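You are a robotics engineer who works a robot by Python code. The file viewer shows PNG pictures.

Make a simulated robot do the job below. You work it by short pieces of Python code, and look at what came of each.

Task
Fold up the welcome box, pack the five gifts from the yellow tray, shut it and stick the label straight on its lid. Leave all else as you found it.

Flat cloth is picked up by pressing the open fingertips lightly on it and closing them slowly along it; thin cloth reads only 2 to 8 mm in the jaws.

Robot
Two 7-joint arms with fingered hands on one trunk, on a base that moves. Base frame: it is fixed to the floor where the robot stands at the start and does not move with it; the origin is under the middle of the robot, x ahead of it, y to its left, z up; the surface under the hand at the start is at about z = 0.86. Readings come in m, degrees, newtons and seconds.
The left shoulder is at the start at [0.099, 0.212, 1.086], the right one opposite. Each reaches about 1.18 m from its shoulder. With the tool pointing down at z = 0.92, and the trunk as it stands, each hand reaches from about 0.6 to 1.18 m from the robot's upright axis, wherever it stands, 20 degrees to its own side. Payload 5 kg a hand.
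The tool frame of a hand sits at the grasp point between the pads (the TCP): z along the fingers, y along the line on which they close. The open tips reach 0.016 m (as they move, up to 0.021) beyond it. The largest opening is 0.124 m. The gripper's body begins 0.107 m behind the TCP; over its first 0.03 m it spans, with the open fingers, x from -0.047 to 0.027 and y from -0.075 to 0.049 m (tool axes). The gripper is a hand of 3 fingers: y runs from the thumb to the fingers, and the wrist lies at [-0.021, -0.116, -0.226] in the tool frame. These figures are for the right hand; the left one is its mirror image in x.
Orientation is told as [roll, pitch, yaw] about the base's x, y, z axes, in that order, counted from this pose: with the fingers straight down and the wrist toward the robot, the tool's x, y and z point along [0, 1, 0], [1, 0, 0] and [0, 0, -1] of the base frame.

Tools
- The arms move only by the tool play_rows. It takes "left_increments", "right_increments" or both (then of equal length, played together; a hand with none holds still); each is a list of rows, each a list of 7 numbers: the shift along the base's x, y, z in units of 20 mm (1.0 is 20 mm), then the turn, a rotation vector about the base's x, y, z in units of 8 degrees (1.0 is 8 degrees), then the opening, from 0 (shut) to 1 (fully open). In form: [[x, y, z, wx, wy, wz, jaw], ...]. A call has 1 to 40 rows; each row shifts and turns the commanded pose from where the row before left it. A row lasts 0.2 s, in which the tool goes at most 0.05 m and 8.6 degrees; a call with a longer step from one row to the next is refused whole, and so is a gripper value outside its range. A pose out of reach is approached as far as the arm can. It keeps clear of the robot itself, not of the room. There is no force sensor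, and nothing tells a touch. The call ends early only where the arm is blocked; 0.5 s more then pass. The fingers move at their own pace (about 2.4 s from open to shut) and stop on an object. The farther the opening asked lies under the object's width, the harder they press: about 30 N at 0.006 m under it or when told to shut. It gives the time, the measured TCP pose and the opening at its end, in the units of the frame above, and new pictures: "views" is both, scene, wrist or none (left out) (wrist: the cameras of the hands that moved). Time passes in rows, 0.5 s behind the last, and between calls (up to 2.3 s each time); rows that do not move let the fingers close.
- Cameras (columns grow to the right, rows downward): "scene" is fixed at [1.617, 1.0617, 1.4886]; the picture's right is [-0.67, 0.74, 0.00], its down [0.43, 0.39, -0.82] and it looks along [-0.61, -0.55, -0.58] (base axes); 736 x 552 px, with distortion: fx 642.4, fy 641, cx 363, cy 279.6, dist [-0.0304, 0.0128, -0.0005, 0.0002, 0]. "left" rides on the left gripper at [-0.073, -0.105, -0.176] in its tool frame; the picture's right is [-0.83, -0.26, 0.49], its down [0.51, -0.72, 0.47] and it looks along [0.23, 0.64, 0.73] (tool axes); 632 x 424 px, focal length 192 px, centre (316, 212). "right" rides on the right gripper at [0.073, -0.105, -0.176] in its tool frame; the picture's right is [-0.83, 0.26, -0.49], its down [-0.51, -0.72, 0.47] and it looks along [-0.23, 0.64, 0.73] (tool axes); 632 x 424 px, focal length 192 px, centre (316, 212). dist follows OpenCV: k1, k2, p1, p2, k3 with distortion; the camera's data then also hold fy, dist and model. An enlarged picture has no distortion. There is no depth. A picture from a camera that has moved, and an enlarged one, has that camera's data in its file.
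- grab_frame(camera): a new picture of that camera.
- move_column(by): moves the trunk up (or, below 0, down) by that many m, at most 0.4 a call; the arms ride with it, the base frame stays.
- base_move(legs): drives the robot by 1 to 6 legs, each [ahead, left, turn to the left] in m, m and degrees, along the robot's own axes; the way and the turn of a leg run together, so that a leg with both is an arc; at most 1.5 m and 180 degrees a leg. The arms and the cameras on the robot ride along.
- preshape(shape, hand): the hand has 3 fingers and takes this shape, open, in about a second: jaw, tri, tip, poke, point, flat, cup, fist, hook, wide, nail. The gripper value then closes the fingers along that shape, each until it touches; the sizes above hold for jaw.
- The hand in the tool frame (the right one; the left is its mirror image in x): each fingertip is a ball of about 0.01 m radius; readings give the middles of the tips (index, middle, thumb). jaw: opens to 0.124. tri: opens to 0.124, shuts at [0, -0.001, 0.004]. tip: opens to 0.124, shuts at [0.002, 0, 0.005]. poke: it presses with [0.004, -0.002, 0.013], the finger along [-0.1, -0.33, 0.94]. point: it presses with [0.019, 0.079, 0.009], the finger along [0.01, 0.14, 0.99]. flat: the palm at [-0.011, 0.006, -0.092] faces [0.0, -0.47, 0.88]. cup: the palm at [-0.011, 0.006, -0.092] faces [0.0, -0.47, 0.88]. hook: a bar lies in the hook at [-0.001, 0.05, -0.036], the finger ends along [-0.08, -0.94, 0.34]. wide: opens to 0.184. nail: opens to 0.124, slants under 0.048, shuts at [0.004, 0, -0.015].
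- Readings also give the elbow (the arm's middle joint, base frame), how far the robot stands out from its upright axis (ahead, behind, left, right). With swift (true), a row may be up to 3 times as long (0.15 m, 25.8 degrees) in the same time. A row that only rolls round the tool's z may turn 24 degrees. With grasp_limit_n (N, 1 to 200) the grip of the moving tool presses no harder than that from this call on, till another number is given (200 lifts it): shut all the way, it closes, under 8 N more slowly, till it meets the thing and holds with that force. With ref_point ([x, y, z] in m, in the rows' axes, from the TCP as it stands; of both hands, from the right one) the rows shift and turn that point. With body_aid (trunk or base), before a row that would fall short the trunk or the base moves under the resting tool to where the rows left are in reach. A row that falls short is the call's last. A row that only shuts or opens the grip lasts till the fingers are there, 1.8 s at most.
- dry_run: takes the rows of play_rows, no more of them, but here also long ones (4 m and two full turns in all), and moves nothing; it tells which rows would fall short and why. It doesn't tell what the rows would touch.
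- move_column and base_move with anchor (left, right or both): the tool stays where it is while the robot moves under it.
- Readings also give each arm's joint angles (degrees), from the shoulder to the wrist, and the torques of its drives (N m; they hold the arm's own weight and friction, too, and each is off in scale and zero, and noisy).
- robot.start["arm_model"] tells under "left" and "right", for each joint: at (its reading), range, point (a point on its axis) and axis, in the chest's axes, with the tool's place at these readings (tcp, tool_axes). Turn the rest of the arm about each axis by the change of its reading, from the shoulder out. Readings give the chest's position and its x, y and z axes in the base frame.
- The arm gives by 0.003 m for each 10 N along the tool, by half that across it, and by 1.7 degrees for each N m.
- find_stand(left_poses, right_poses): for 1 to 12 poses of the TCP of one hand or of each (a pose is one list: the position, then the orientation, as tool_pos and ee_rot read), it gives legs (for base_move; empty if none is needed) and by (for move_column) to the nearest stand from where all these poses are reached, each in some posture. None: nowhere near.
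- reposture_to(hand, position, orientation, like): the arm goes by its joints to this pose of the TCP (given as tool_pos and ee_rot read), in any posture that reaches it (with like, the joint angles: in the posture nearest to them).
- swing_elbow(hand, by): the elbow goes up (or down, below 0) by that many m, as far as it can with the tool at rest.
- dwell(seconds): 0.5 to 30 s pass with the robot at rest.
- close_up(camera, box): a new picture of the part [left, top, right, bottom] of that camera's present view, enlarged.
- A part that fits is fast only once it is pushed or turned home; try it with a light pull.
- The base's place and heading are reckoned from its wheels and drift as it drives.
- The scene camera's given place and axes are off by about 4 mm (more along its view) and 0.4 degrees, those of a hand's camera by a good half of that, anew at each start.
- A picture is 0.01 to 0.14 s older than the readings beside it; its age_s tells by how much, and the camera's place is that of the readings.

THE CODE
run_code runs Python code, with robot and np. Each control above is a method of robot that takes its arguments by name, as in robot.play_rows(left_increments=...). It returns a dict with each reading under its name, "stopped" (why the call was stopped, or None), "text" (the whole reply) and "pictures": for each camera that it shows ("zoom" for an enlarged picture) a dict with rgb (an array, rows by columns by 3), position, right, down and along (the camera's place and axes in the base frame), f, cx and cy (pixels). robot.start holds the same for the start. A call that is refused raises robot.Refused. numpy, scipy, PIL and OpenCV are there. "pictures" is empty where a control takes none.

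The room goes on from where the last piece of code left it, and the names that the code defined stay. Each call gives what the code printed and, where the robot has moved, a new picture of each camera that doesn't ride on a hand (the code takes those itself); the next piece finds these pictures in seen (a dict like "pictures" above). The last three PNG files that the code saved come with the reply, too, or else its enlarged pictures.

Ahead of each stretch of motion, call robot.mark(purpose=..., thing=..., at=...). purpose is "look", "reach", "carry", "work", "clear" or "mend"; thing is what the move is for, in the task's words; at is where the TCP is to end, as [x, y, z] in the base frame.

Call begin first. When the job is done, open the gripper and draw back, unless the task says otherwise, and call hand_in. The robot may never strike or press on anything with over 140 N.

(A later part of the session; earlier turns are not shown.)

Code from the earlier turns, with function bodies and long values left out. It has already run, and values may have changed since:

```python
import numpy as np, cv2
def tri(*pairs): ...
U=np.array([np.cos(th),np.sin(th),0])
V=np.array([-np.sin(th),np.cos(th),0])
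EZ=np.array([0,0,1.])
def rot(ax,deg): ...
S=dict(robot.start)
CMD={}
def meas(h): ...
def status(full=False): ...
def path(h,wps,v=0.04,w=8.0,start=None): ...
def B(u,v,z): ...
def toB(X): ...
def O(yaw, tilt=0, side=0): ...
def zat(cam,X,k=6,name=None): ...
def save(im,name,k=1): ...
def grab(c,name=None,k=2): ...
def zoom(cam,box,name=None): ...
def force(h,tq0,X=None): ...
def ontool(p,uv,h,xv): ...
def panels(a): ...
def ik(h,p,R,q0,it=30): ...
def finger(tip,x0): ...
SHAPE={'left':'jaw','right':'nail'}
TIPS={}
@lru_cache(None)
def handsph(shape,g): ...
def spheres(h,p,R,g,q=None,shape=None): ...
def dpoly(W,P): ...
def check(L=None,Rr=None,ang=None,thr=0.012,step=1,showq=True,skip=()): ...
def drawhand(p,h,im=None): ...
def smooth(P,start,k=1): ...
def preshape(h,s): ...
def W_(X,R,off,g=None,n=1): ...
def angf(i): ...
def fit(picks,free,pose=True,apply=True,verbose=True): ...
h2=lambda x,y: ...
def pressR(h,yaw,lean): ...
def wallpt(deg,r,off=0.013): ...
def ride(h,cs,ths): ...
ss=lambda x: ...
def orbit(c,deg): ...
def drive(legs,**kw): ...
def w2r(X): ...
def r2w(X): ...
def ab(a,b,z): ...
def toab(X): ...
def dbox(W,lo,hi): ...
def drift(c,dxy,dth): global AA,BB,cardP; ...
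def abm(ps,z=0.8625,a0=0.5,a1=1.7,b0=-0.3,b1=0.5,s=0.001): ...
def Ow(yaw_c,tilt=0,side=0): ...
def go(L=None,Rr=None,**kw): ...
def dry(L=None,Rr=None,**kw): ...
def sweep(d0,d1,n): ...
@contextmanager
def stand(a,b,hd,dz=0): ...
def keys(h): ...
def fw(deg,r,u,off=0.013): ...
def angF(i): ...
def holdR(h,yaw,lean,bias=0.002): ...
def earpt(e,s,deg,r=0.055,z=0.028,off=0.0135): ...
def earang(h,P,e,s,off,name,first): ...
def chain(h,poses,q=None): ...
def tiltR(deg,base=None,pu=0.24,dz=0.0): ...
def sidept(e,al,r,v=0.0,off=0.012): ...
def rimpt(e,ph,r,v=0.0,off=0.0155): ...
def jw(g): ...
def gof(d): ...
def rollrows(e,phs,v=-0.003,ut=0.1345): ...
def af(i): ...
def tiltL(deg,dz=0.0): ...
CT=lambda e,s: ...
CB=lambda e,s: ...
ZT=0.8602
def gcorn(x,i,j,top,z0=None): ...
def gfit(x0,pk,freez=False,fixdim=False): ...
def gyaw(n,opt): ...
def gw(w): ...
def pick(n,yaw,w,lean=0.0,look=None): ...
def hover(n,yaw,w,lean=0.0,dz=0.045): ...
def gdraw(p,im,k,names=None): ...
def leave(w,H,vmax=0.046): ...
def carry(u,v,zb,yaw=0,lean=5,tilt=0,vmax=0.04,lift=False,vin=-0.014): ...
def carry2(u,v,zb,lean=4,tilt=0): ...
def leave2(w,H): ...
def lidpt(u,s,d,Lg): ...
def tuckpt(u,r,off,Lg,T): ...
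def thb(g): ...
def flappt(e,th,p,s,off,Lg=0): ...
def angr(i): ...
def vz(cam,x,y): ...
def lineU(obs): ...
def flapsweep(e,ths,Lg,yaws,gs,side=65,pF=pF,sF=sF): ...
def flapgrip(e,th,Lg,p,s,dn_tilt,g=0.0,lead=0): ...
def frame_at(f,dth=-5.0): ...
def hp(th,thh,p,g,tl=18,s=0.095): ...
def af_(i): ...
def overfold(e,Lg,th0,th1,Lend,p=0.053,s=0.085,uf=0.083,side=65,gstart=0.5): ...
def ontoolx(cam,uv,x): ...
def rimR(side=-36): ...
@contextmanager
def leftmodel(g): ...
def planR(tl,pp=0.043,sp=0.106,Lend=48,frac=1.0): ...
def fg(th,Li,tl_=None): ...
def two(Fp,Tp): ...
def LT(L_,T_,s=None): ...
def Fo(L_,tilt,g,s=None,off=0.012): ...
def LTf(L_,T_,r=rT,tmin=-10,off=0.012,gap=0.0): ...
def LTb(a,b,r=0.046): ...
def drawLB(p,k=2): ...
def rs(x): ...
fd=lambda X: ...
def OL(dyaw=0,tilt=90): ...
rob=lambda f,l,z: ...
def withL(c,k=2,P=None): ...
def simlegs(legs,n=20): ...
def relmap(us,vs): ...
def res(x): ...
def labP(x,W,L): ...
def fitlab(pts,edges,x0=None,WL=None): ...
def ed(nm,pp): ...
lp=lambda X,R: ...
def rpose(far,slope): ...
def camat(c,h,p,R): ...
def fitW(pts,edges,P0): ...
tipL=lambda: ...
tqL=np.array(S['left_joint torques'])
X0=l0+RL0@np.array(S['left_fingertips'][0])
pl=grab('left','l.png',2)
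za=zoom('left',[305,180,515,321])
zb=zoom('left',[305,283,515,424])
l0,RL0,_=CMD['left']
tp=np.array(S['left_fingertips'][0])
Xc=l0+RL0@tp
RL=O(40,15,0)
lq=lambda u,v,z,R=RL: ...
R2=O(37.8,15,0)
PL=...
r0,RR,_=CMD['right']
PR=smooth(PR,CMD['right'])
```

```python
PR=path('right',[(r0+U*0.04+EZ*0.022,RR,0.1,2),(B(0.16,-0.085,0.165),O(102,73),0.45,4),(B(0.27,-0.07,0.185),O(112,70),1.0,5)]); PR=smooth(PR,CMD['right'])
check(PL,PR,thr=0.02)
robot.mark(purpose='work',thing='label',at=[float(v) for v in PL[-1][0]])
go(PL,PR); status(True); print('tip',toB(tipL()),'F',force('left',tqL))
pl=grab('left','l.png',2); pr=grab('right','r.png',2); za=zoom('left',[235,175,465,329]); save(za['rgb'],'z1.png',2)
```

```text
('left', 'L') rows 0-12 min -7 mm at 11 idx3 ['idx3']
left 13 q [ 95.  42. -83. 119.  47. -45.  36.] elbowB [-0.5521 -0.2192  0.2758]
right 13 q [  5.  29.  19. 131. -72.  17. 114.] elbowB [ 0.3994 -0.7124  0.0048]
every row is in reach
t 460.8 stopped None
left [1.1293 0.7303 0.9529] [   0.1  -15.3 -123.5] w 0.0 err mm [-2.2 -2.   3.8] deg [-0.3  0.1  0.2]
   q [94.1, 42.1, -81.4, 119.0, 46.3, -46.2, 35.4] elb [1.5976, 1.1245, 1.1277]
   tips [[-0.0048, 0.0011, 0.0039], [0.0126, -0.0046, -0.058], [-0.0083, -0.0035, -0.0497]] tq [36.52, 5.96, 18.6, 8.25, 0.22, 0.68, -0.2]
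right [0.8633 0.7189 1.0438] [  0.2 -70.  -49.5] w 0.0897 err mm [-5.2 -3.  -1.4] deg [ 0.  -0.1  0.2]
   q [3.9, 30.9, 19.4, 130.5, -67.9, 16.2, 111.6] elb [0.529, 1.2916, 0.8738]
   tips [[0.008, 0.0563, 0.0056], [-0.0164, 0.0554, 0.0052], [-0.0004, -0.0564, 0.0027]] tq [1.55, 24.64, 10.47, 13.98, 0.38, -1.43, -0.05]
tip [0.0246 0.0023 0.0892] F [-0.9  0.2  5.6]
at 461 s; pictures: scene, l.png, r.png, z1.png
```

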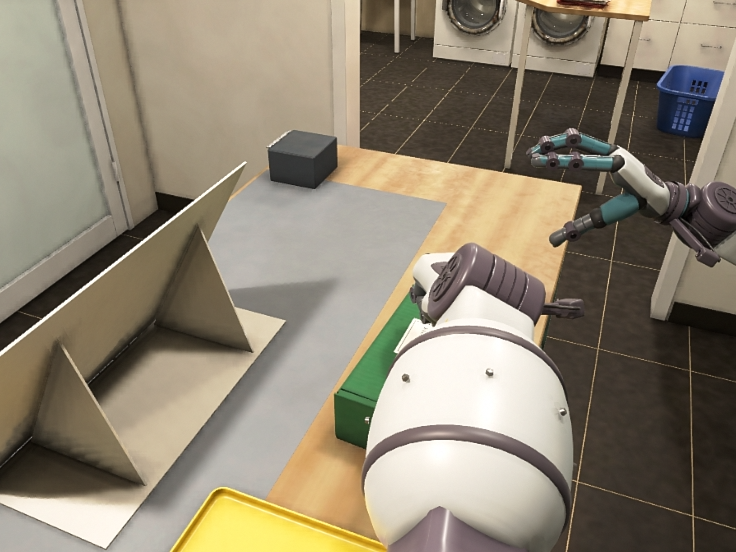

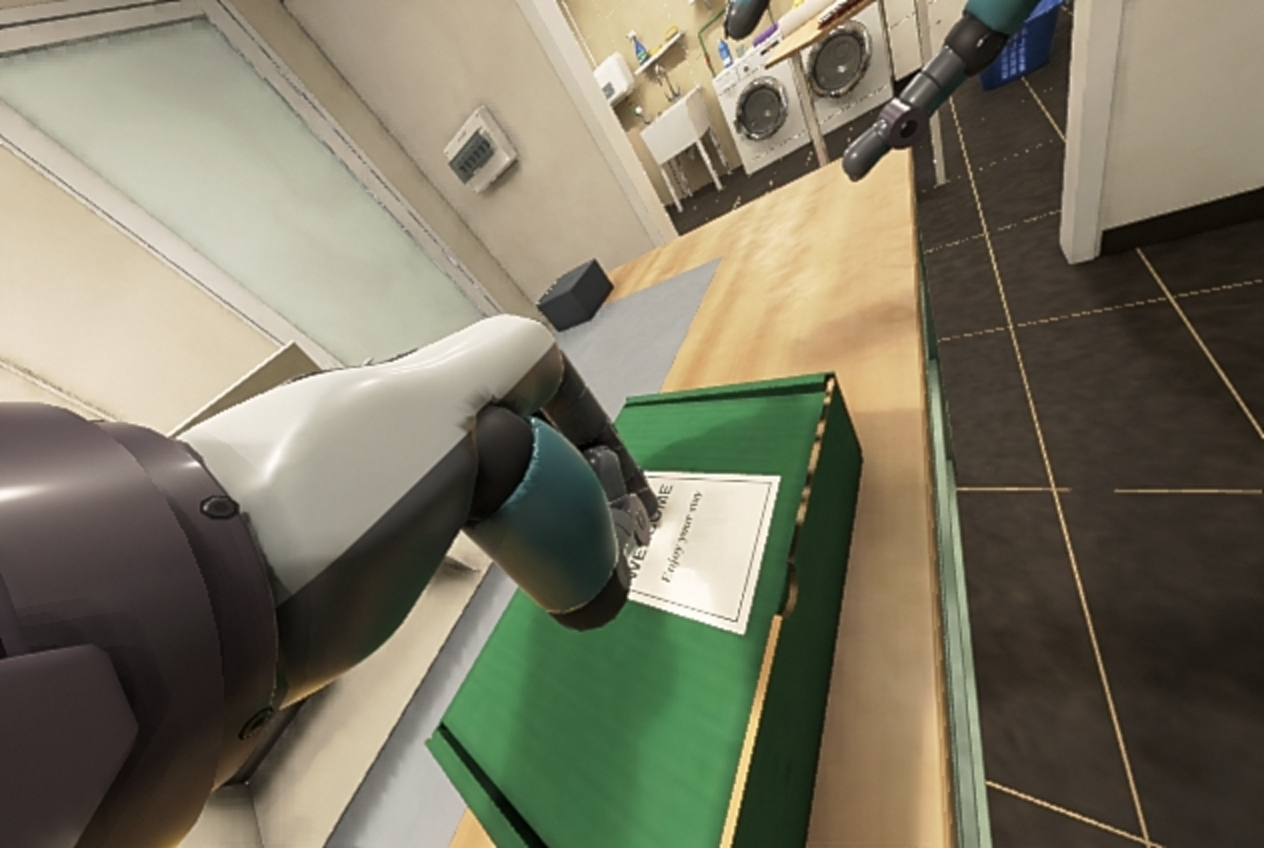

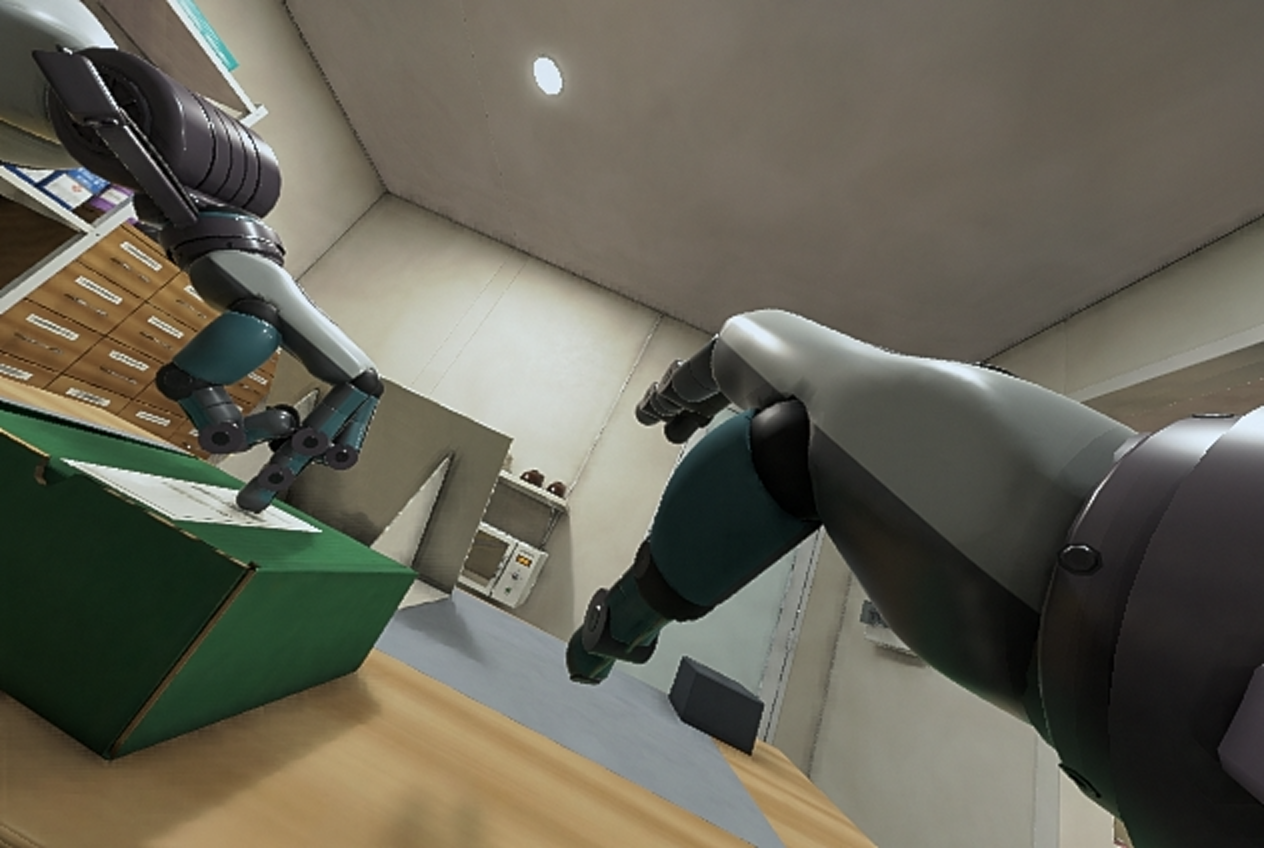

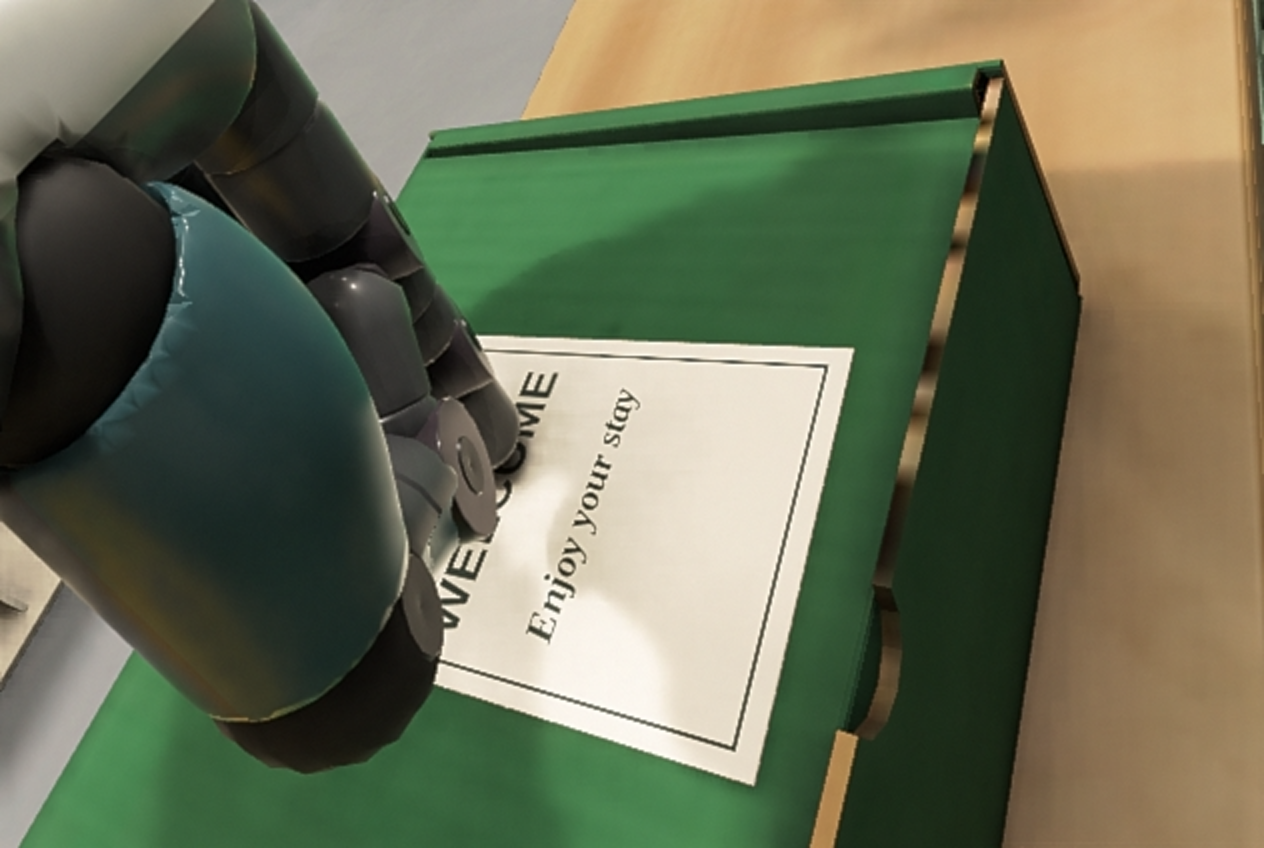

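```python
zb=zoom('right',[20,215,220,349]); save(zb['rgb'],'z2.png',2)
for zz in(0.081,0.078):
    zl=ZT+zz; print(zz)
    ed('hinge',[(pl,h2(440,727)),(za,h2(131,652)),(za,h2(424,158))])
    ed('frontwall in',[(za,h2(812,847)),(za,h2(837,731)),(za,h2(990,79))])
    ed('right',[(za,h2(980,118)),(za,h2(430,157))])
    ed('lab right',[(za,h2(854,349)),(za,h2(480,336))]); ed('lab near',[(za,h2(755,786)),(za,h2(854,349))]); ed('lab left',[(za,h2(755,786)),(za,h2(435,684))])
```

```text
0.081
hinge [[-0.1132, 0.0742, 0.081], [-0.0376, 0.0771, 0.081], [0.1152, 0.0749, 0.081]] 0.15
frontwall in [[-0.0243, -0.0809, 0.081], [-0.0091, -0.0807, 0.081], [0.1216, -0.0808, 0.081]] 0.04
right [[0.1107, -0.0807, 0.081], [0.1154, 0.0725, 0.081]] 88.24
lab right [[0.0551, -0.0684, 0.081], [0.0533, 0.0195, 0.081]] 91.12
lab near [[-0.0196, -0.0714, 0.081], [0.0551, -0.0684, 0.081]] 2.25
lab left [[-0.0196, -0.0714, 0.081], [-0.0216, -0.0098, 0.081]] 91.86
0.078
hinge [[-0.1144, 0.0784, 0.078], [-0.0374, 0.0813, 0.078], [0.1184, 0.079, 0.078]] 0.15
frontwall in [[-0.0239, -0.0797, 0.078], [-0.0083, -0.0795, 0.078], [0.1249, -0.0796, 0.078]] 0.04
right [[0.1137, -0.0794, 0.078], [0.1185, 0.0766, 0.078]] 88.24
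lab right [[0.0571, -0.067, 0.078], [0.0553, 0.0226, 0.078]] 91.12
lab near [[-0.019, -0.07, 0.078], [0.0571, -0.067, 0.078]] 2.25
lab left [[-0.019, -0.07, 0.078], [-0.021, -0.0072, 0.078]] 91.86
at 461 s; pictures: z2.png
```

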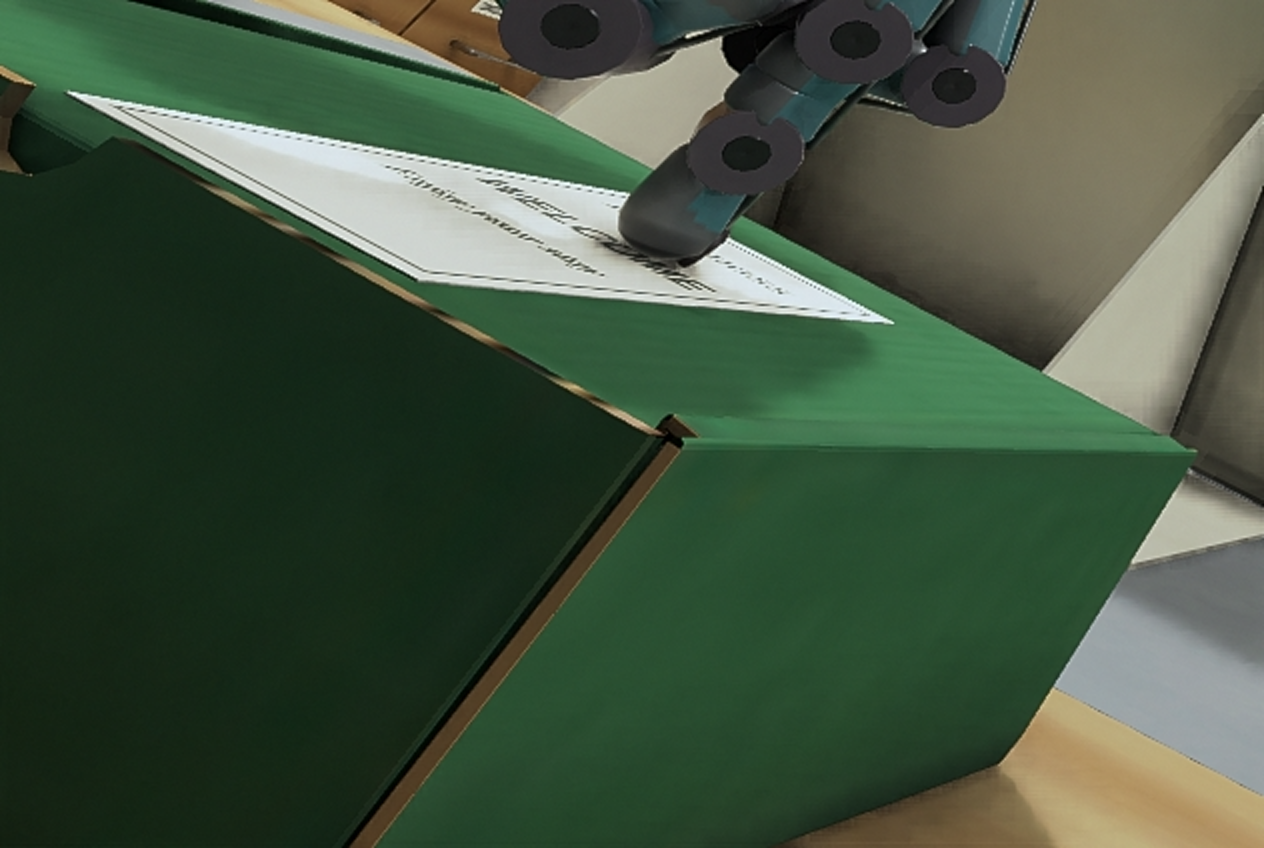

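```python
p,R=meas('left')
X,e=tri((zb,h2(570,26)),(za,h2(471,462))); K=(X-p)@R; print('thumb IP',K,e,toB(X))
X2,e=tri((zb,h2(745,153)),(za,h2(462,343))); K2=(X2-p)@R; print('idx DIP',K2,e,toB(X2))
X3,e=tri((pr,h2(172,385)),(za,h2(424,612))); K3=(X3-p)@R; print('thumb MP',K3,e,toB(X3))
tp=np.array(S['left_fingertips'][0])
for t in(15,25,30,35,40):
    Rn=O(38,t,0); d=Rn@(tp-K2-[0.01,0,0]); print(t,'IP',round((Rn@(K-tp))[2]+0.01-0.012,4),'MP',round((Rn@(K3-tp))[2]+0.01-0.016,4),'phalanx lean',np.degrees(np.arctan2(d@(rot(EZ,38)@U),-d[2])).round(1))
print(SHAPE)
```

```text
thumb IP [-0.0187 -0.0266 -0.0333] [0.0011, 0.0011] [ 0.0044 -0.0312  0.1177]
idx DIP [-0.0166  0.0076 -0.0136] [0.001, 0.001] [ 0.0331 -0.0061  0.1078]
thumb MP [-0.0175 -0.0569 -0.06  ] [0.002, 0.002] [-0.0249 -0.0526  0.1355]
15 IP 0.0267 MP 0.0407 phalanx lean -5.3
25 IP 0.02 MP 0.0274 phalanx lean 4.7
30 IP 0.0163 MP 0.0203 phalanx lean 9.7
35 IP 0.0126 MP 0.0131 phalanx lean 14.7
40 IP 0.0087 MP 0.0056 phalanx lean 19.7
{'left': 'poke', 'right': 'jaw'}
at 461 s; pictures: none, as the robot has not moved
```

```python
l0,RL0,_=CMD['left']; Xc=l0+RL0@tp; print(toB(Xc))
PL=[]
for t in(22,29,35):
    R=O(37.8,t,0); PL.append([Xc+EZ*0.0012-R@tp,R,1.0])
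for s in(0.33,0.67,1.0):
    R=O(37.8-2*s,35,0); PL.append([Xc+EZ*0.0012+(V*0.009+U*0.001)*s-R@tp,R,1.0])
check(PL,None,thr=0.012)
robot.mark(purpose='work',thing='label',at=[float(v) for v in PL[-1][0]])
pr0=zb
go(PL,None); status(True); print('tip',toB(tipL()),'F',force('left',tqL))
pl=grab('left','l.png',2); zb=zoom('right',[20,215,220,349]); save(zb['rgb'],'z2.png',2)
za=zat('left',B(0.02,-0.02,0.08),2.6); save(za['rgb'],'z1.png',2)
```

```text
[0.0219 0.0011 0.0854]
('left', 'L') rows 0-5 min -8 mm at 2 idx3 ['idx3']
left 6 q [ 84.  47. -79. 120.  22. -24.  47.] elbowB [-0.5857 -0.2714  0.2267]
every row is in reach
t 462.9 stopped None
left [1.1332 0.7248 0.9498] [   0.   -35.1 -125.7] w 0.0 err mm [-0.8  0.7  0.4] deg [-0.1  0.1  0. ]
   q [80.2, 46.7, -74.4, 119.8, 26.1, -25.8, 40.5] elb [1.6103, 1.1898, 1.0671]
   tips [[-0.0052, 0.0016, 0.0033], [0.0126, -0.0046, -0.058], [-0.009, -0.0038, -0.05]] tq [33.88, 9.32, 19.18, 10.12, 0.1, 0.97, -0.18]
right [0.8636 0.7188 1.0437] [  0.2 -70.  -49.5] w 0.1192 err mm [-4.9 -3.1 -1.5] deg [ 0.  -0.1  0.2]
   q [3.8, 30.9, 19.3, 130.5, -67.9, 16.1, 111.6] elb [0.529, 1.2916, 0.8738]
   tips [[0.0092, 0.0716, 0.004], [-0.0159, 0.0728, 0.005], [0.0, -0.0723, 0.0018]] tq [2.04, 24.72, 10.83, 13.41, 0.51, -1.23, -0.09]
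tip [0.0237 0.0089 0.0878] F [5.  5.5 0.9]
at 463 s; pictures: scene, l.png, z2.png, z1.png
```

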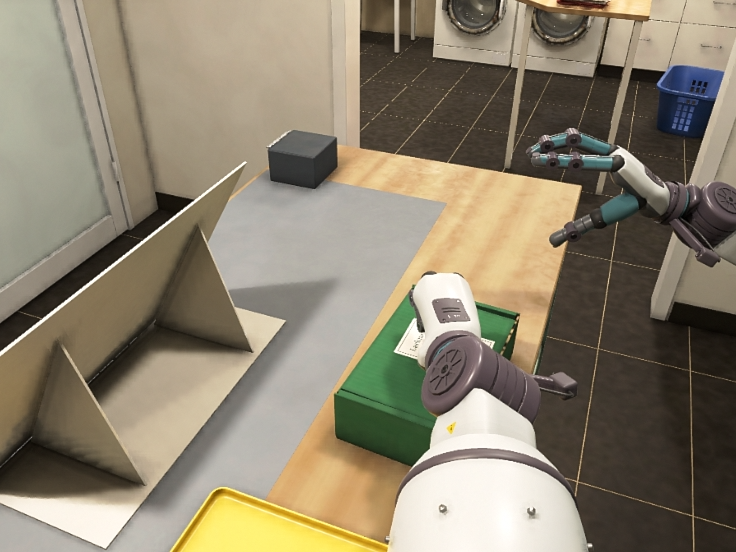

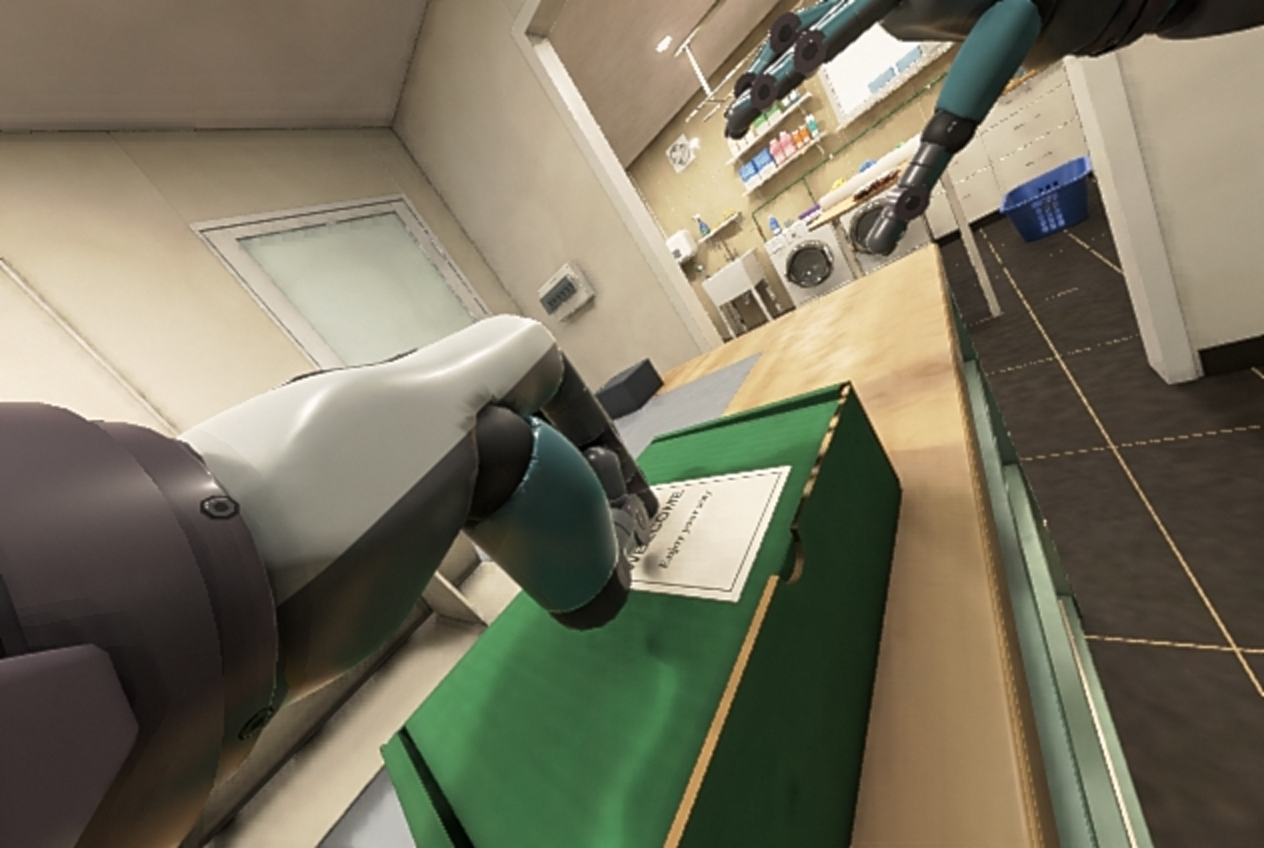

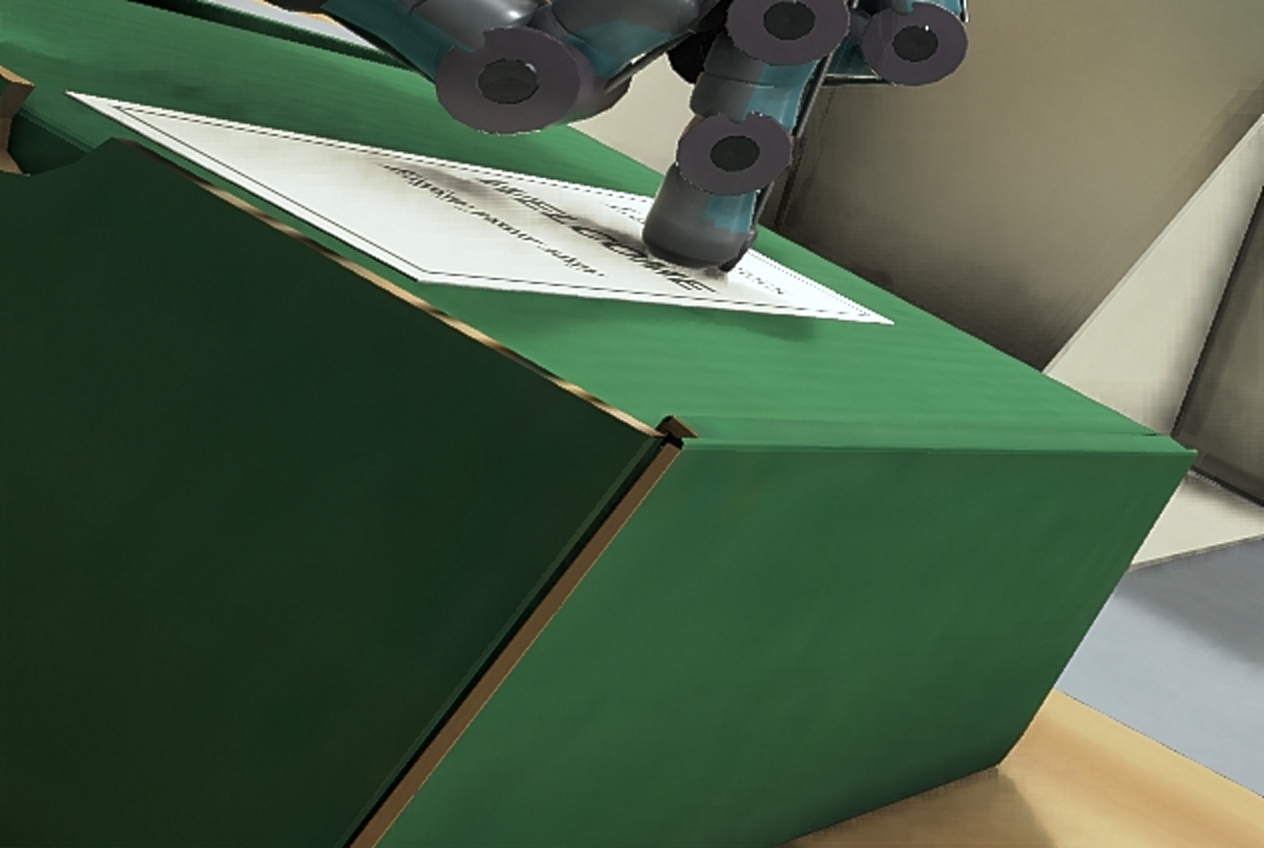

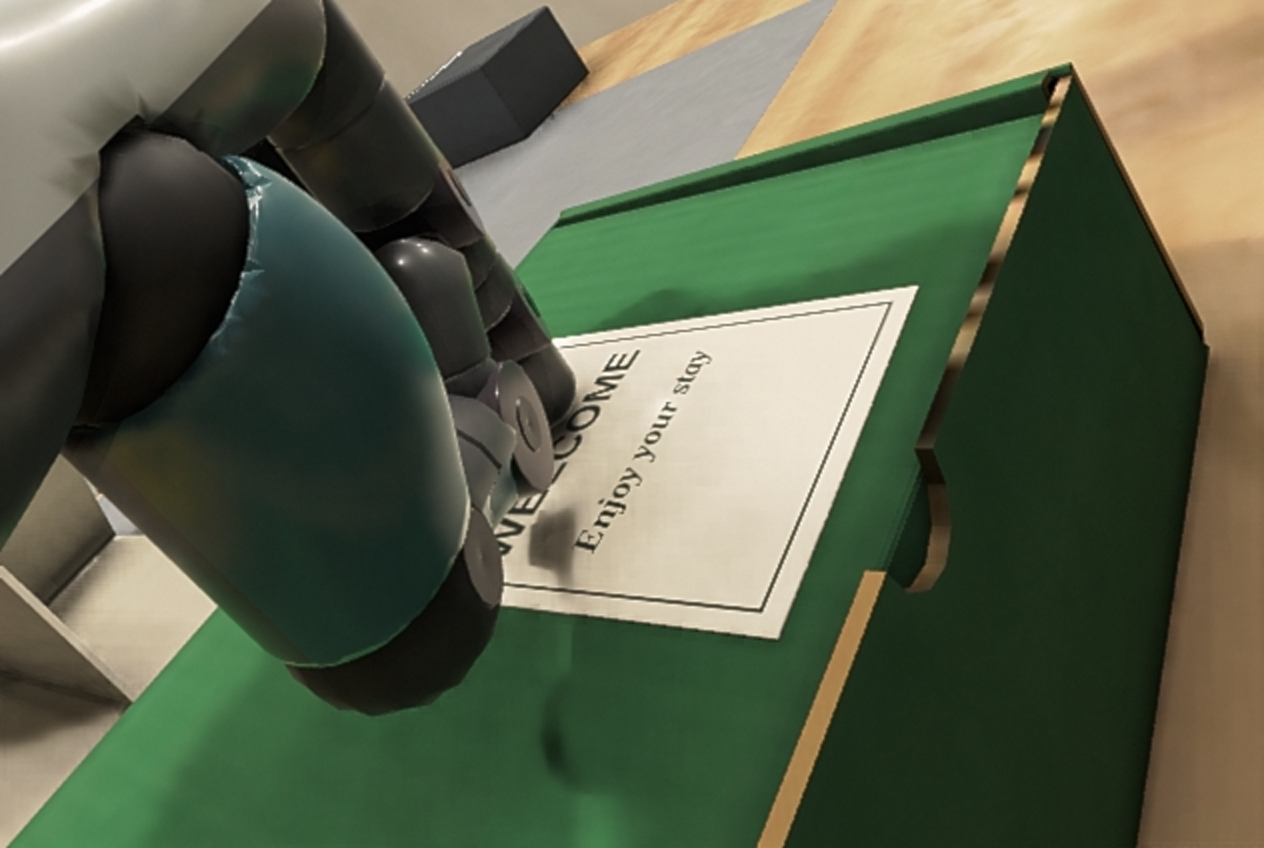

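```python
TF=np.array(TIPS['flat'])*[-1,1,1]
for sd in(-11.6,11.6): print(sd,(TF@O(30,0,sd).T)[:,2].round(4))
sd=min((-11.6,11.6),key=lambda s:abs(np.diff((TF@O(30,0,s).T)[:2,2])[0])); RF=O(30,0,sd)
fq=lambda u,v,z:B(u,v,z)-RF@TF[:2].mean(0)
print(toB(fq(0.017,-0.025,0.09)+TF@RF.T), toB(fq(0.017,-0.025,0.145)))
l0,RL0,_=CMD['left']
PL=path('left',[(l0+EZ*0.02,O(36,30,0),1,1),(fq(0.017,-0.025,0.148),RF,1,4)]); PL=smooth(PL,CMD['left'])
check(PL,None,thr=0.012)
SHAPE['left']='flat'; sv=CMD['left']; CMD['left']=PL[-1]
P2=path('left',[(fq(0.017,-0.025,0.09),RF,1,3),(fq(0.017,0.015,0.09),RF,1,3)]); check(P2,None,thr=0.012); CMD['left']=sv; SHAPE['left']='poke'
r=dry(PL+P2,None)
```

```text
-11.6 [0.0321 0.0198 0.066 ]
11.6 [0.0257 0.0257 0.0415]
[[ 0.0196 -0.0416  0.09  ]
 [ 0.0144 -0.0084  0.09  ]
 [-0.0033 -0.1117  0.1058]] [-0.0936 -0.0821  0.1193]
('left', 'L') rows 0-0 min 8 mm at 0 idx3 ['idx3']
left 6 q [ 98.  52. -79. 133.  56. -65.  22.] elbowB [-0.6113 -0.2629  0.312 ]
('left', 'L') rows 2-5 min -4 mm at 2 idx3 ['idx3']
('left', 'T') rows 5-5 min 11 mm at 5 th2 ['th2']
left 6 q [ 95.  50. -83. 126.  53. -59.  19.] elbowB [-0.6026 -0.2595  0.2929]
every row is in reach
at 463 s; pictures: scene
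```

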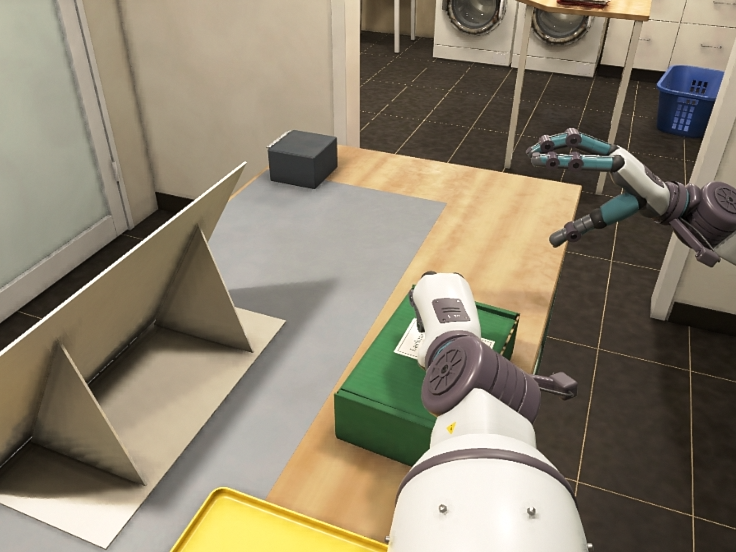

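```python
robot.mark(purpose='reach',thing='label',at=[float(v) for v in fq(0.017,-0.022,0.088)])
go(PL,None); preshape('left','flat'); tqL=np.array(S['left_joint torques'])
zb0=zoom('right',[20,215,220,349]); save(zb0['rgb'],'z0.png',2)
TF=np.array(S['left_fingertips']); print(toB(meas('left')[0]+TF@meas('left')[1].T))
P2=path('left',[(fq(0.017,-0.022,0.096),RF,1,3),(fq(0.017,-0.022,0.0845),RF,1,3)])
go(P2,None); status(True); print(toB(meas('left')[0]+np.array(S['left_fingertips'])@meas('left')[1].T),force('left',tqL,B(0.017,-0.022,0.088)))
zb=zoom('right',[20,215,220,349]); save(zb['rgb'],'z2.png',2); pl=grab('left','l.png',2)
```

```text
every row is in reach
left flat [[-0.0143, 0.1137, -0.0248], [0.015, 0.1281, -0.0199], [-0.0557, 0.0662, -0.0561]] 0.0
[[ 0.0132 -0.0428  0.1429]
 [ 0.0108 -0.0099  0.144 ]
 [-0.0043 -0.1072  0.1652]]
every row is in reach
t 467.2 stopped None
left [1.2051 0.843  0.9243] [  11.7    0.1 -131.4] w 0.0 err mm [-1.7 -1.4  1.6] deg [ 0.  -0.1  0.1]
   q [102.5, 51.1, -92.1, 131.1, 49.3, -56.7, 27.0] elb [1.6444, 1.1709, 1.1879]
   tips [[-0.0164, 0.1174, -0.0264], [0.0152, 0.1309, -0.0234], [-0.0511, 0.069, -0.0584]] tq [34.18, 5.44, 20.06, 7.92, -0.31, 1.11, 0.01]
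right [0.8635 0.7186 1.0435] [  0.4 -70.  -49.7] w 0.1192 err mm [-5.  -3.3 -1.7] deg [ 0.1 -0.1  0.2]
   q [3.9, 31.0, 19.4, 130.6, -67.9, 16.0, 111.7] elb [0.5286, 1.2868, 0.8729]
   tips [[0.0092, 0.0716, 0.004], [-0.0159, 0.0728, 0.005], [0.0, -0.0723, 0.0018]] tq [2.07, 24.29, 10.94, 13.74, 0.51, -1.3, -0.04]
[[ 0.0247 -0.0377  0.0864]
 [ 0.0205 -0.0036  0.0899]
 [ 0.0031 -0.0969  0.1108]] [ 0.9  0.3 -1.1]
at 467 s; pictures: scene, z0.png, z2.png, l.png
```

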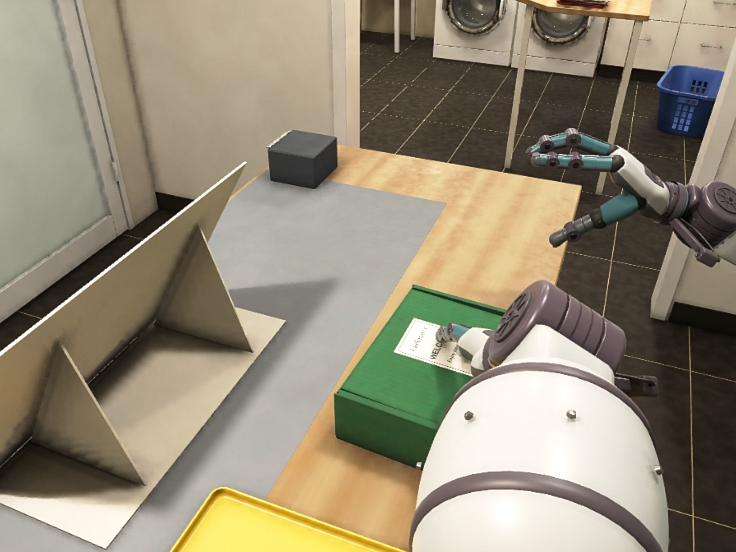

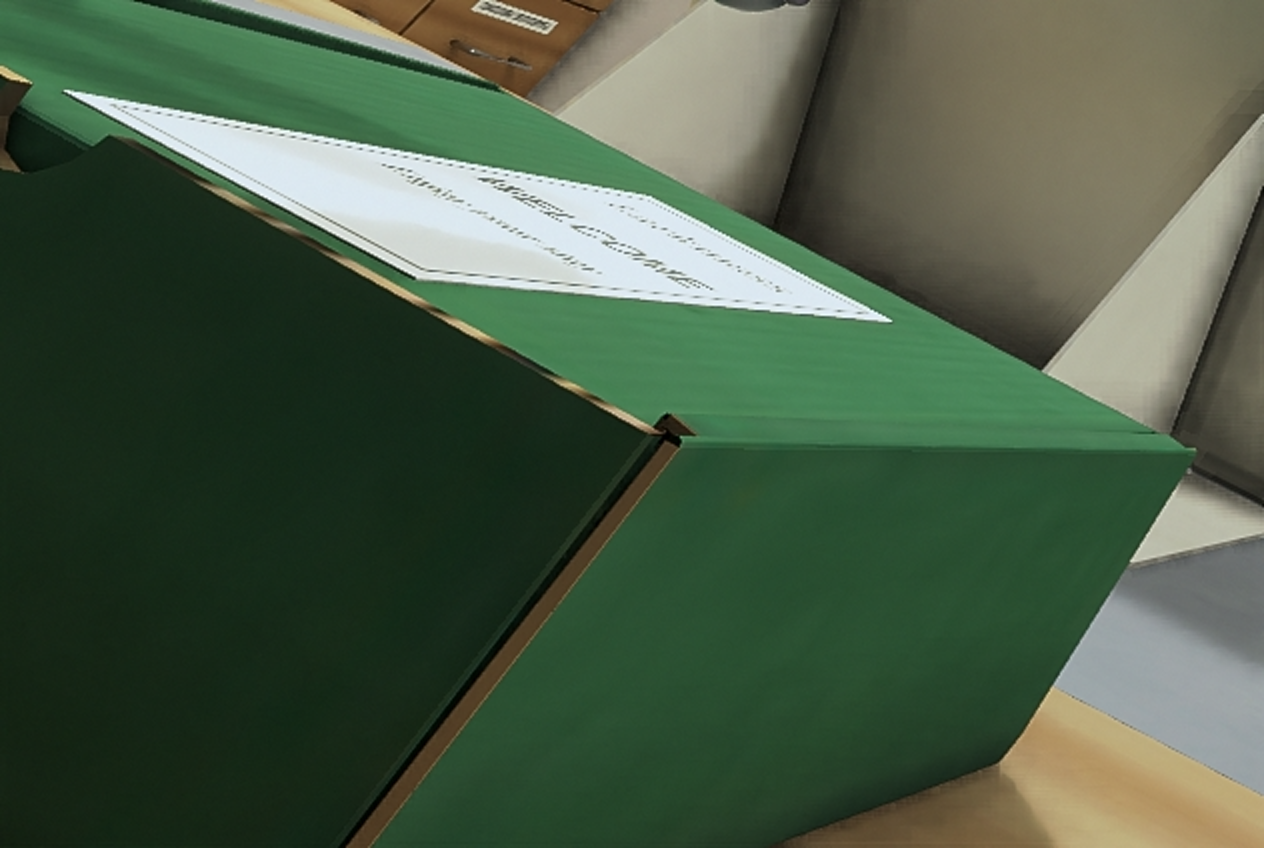

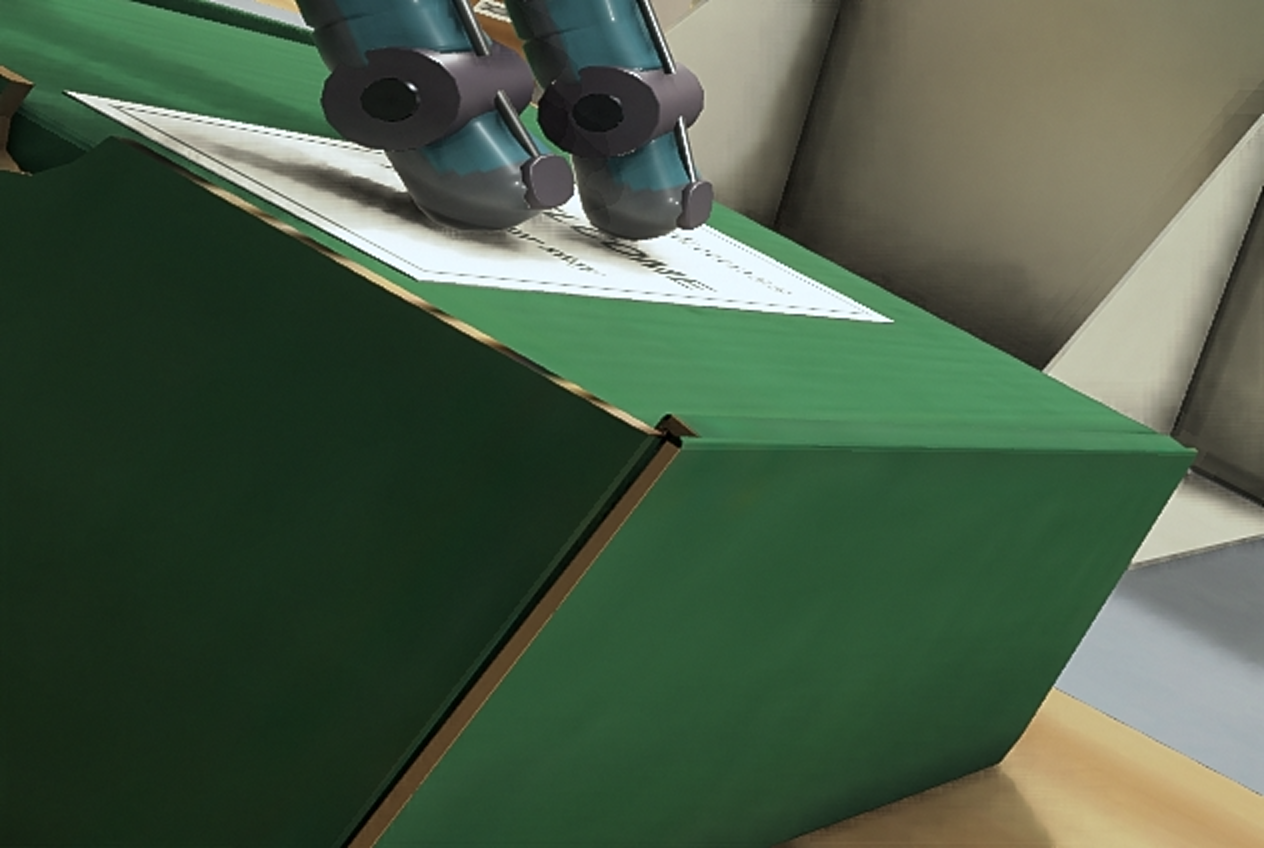

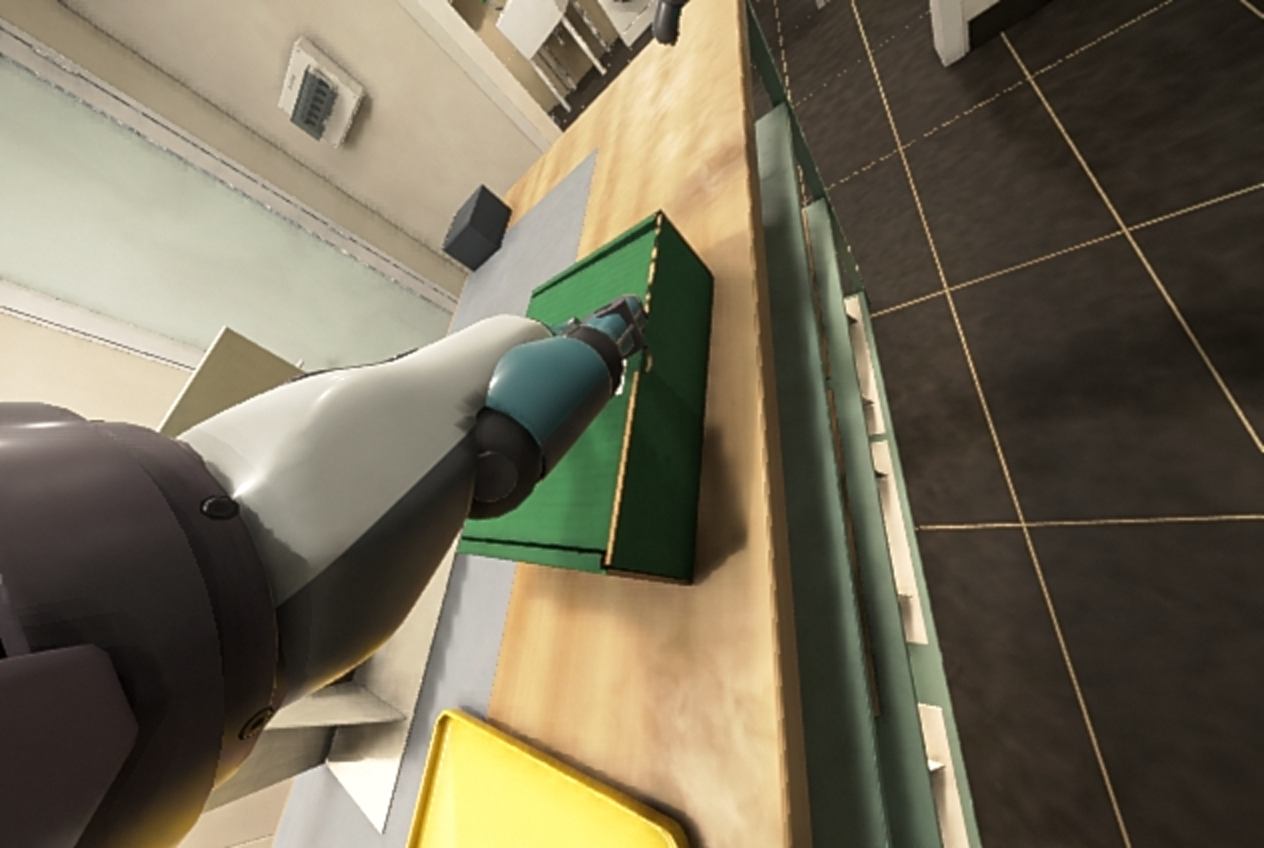

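```python
l0=CMD['left'][0].copy()
P2=path('left',[(l0-EZ*0.006,RF,1,2),(l0-EZ*0.006+V*0.010,RF,1,3)])
robot.mark(purpose='work',thing='label',at=[float(v) for v in P2[-1][0]])
go(P2,None); status(True); print(toB(meas('left')[0]+np.array(S['left_fingertips'])@meas('left')[1].T),force('left',tqL,B(0.017,-0.012,0.088)))
zb=zoom('right',[20,215,220,349]); save(zb['rgb'],'z2.png',2); zs=zat('scene',B(0,0,0.06),3,'zs.png')
```

```text
every row is in reach
t 468.7 stopped None
left [1.2089 0.8334 0.9192] [  11.7   -0.6 -131.7] w 0.0 err mm [-1.1 -1.5  2.5] deg [-0.5  0.3 -0.2]
   q [101.8, 51.1, -92.0, 129.7, 49.0, -55.3, 25.9] elb [1.6429, 1.1729, 1.1842]
   tips [[-0.0161, 0.1211, -0.0342], [0.0151, 0.1323, -0.025], [-0.0511, 0.069, -0.0584]] tq [34.44, 5.43, 18.9, 6.66, 0.0, 0.43, -0.05]
right [0.8634 0.7189 1.0437] [  0.3 -70.  -49.6] w 0.1192 err mm [-5.1 -3.  -1.5] deg [ 0.1 -0.1  0.2]
   q [3.9, 31.0, 19.4, 130.6, -67.9, 16.0, 111.7] elb [0.5286, 1.2868, 0.8729]
   tips [[0.0092, 0.0716, 0.004], [-0.0159, 0.0728, 0.005], [0.0, -0.0723, 0.0018]] tq [1.86, 24.24, 10.74, 13.47, 0.51, -1.31, 0.03]
[[ 0.0279 -0.0274  0.0905]
 [ 0.0215  0.0063  0.0879]
 [ 0.002  -0.0874  0.1065]] [2.3 0.7 0.9]
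at 469 s; pictures: scene, z2.png, zs.png
```

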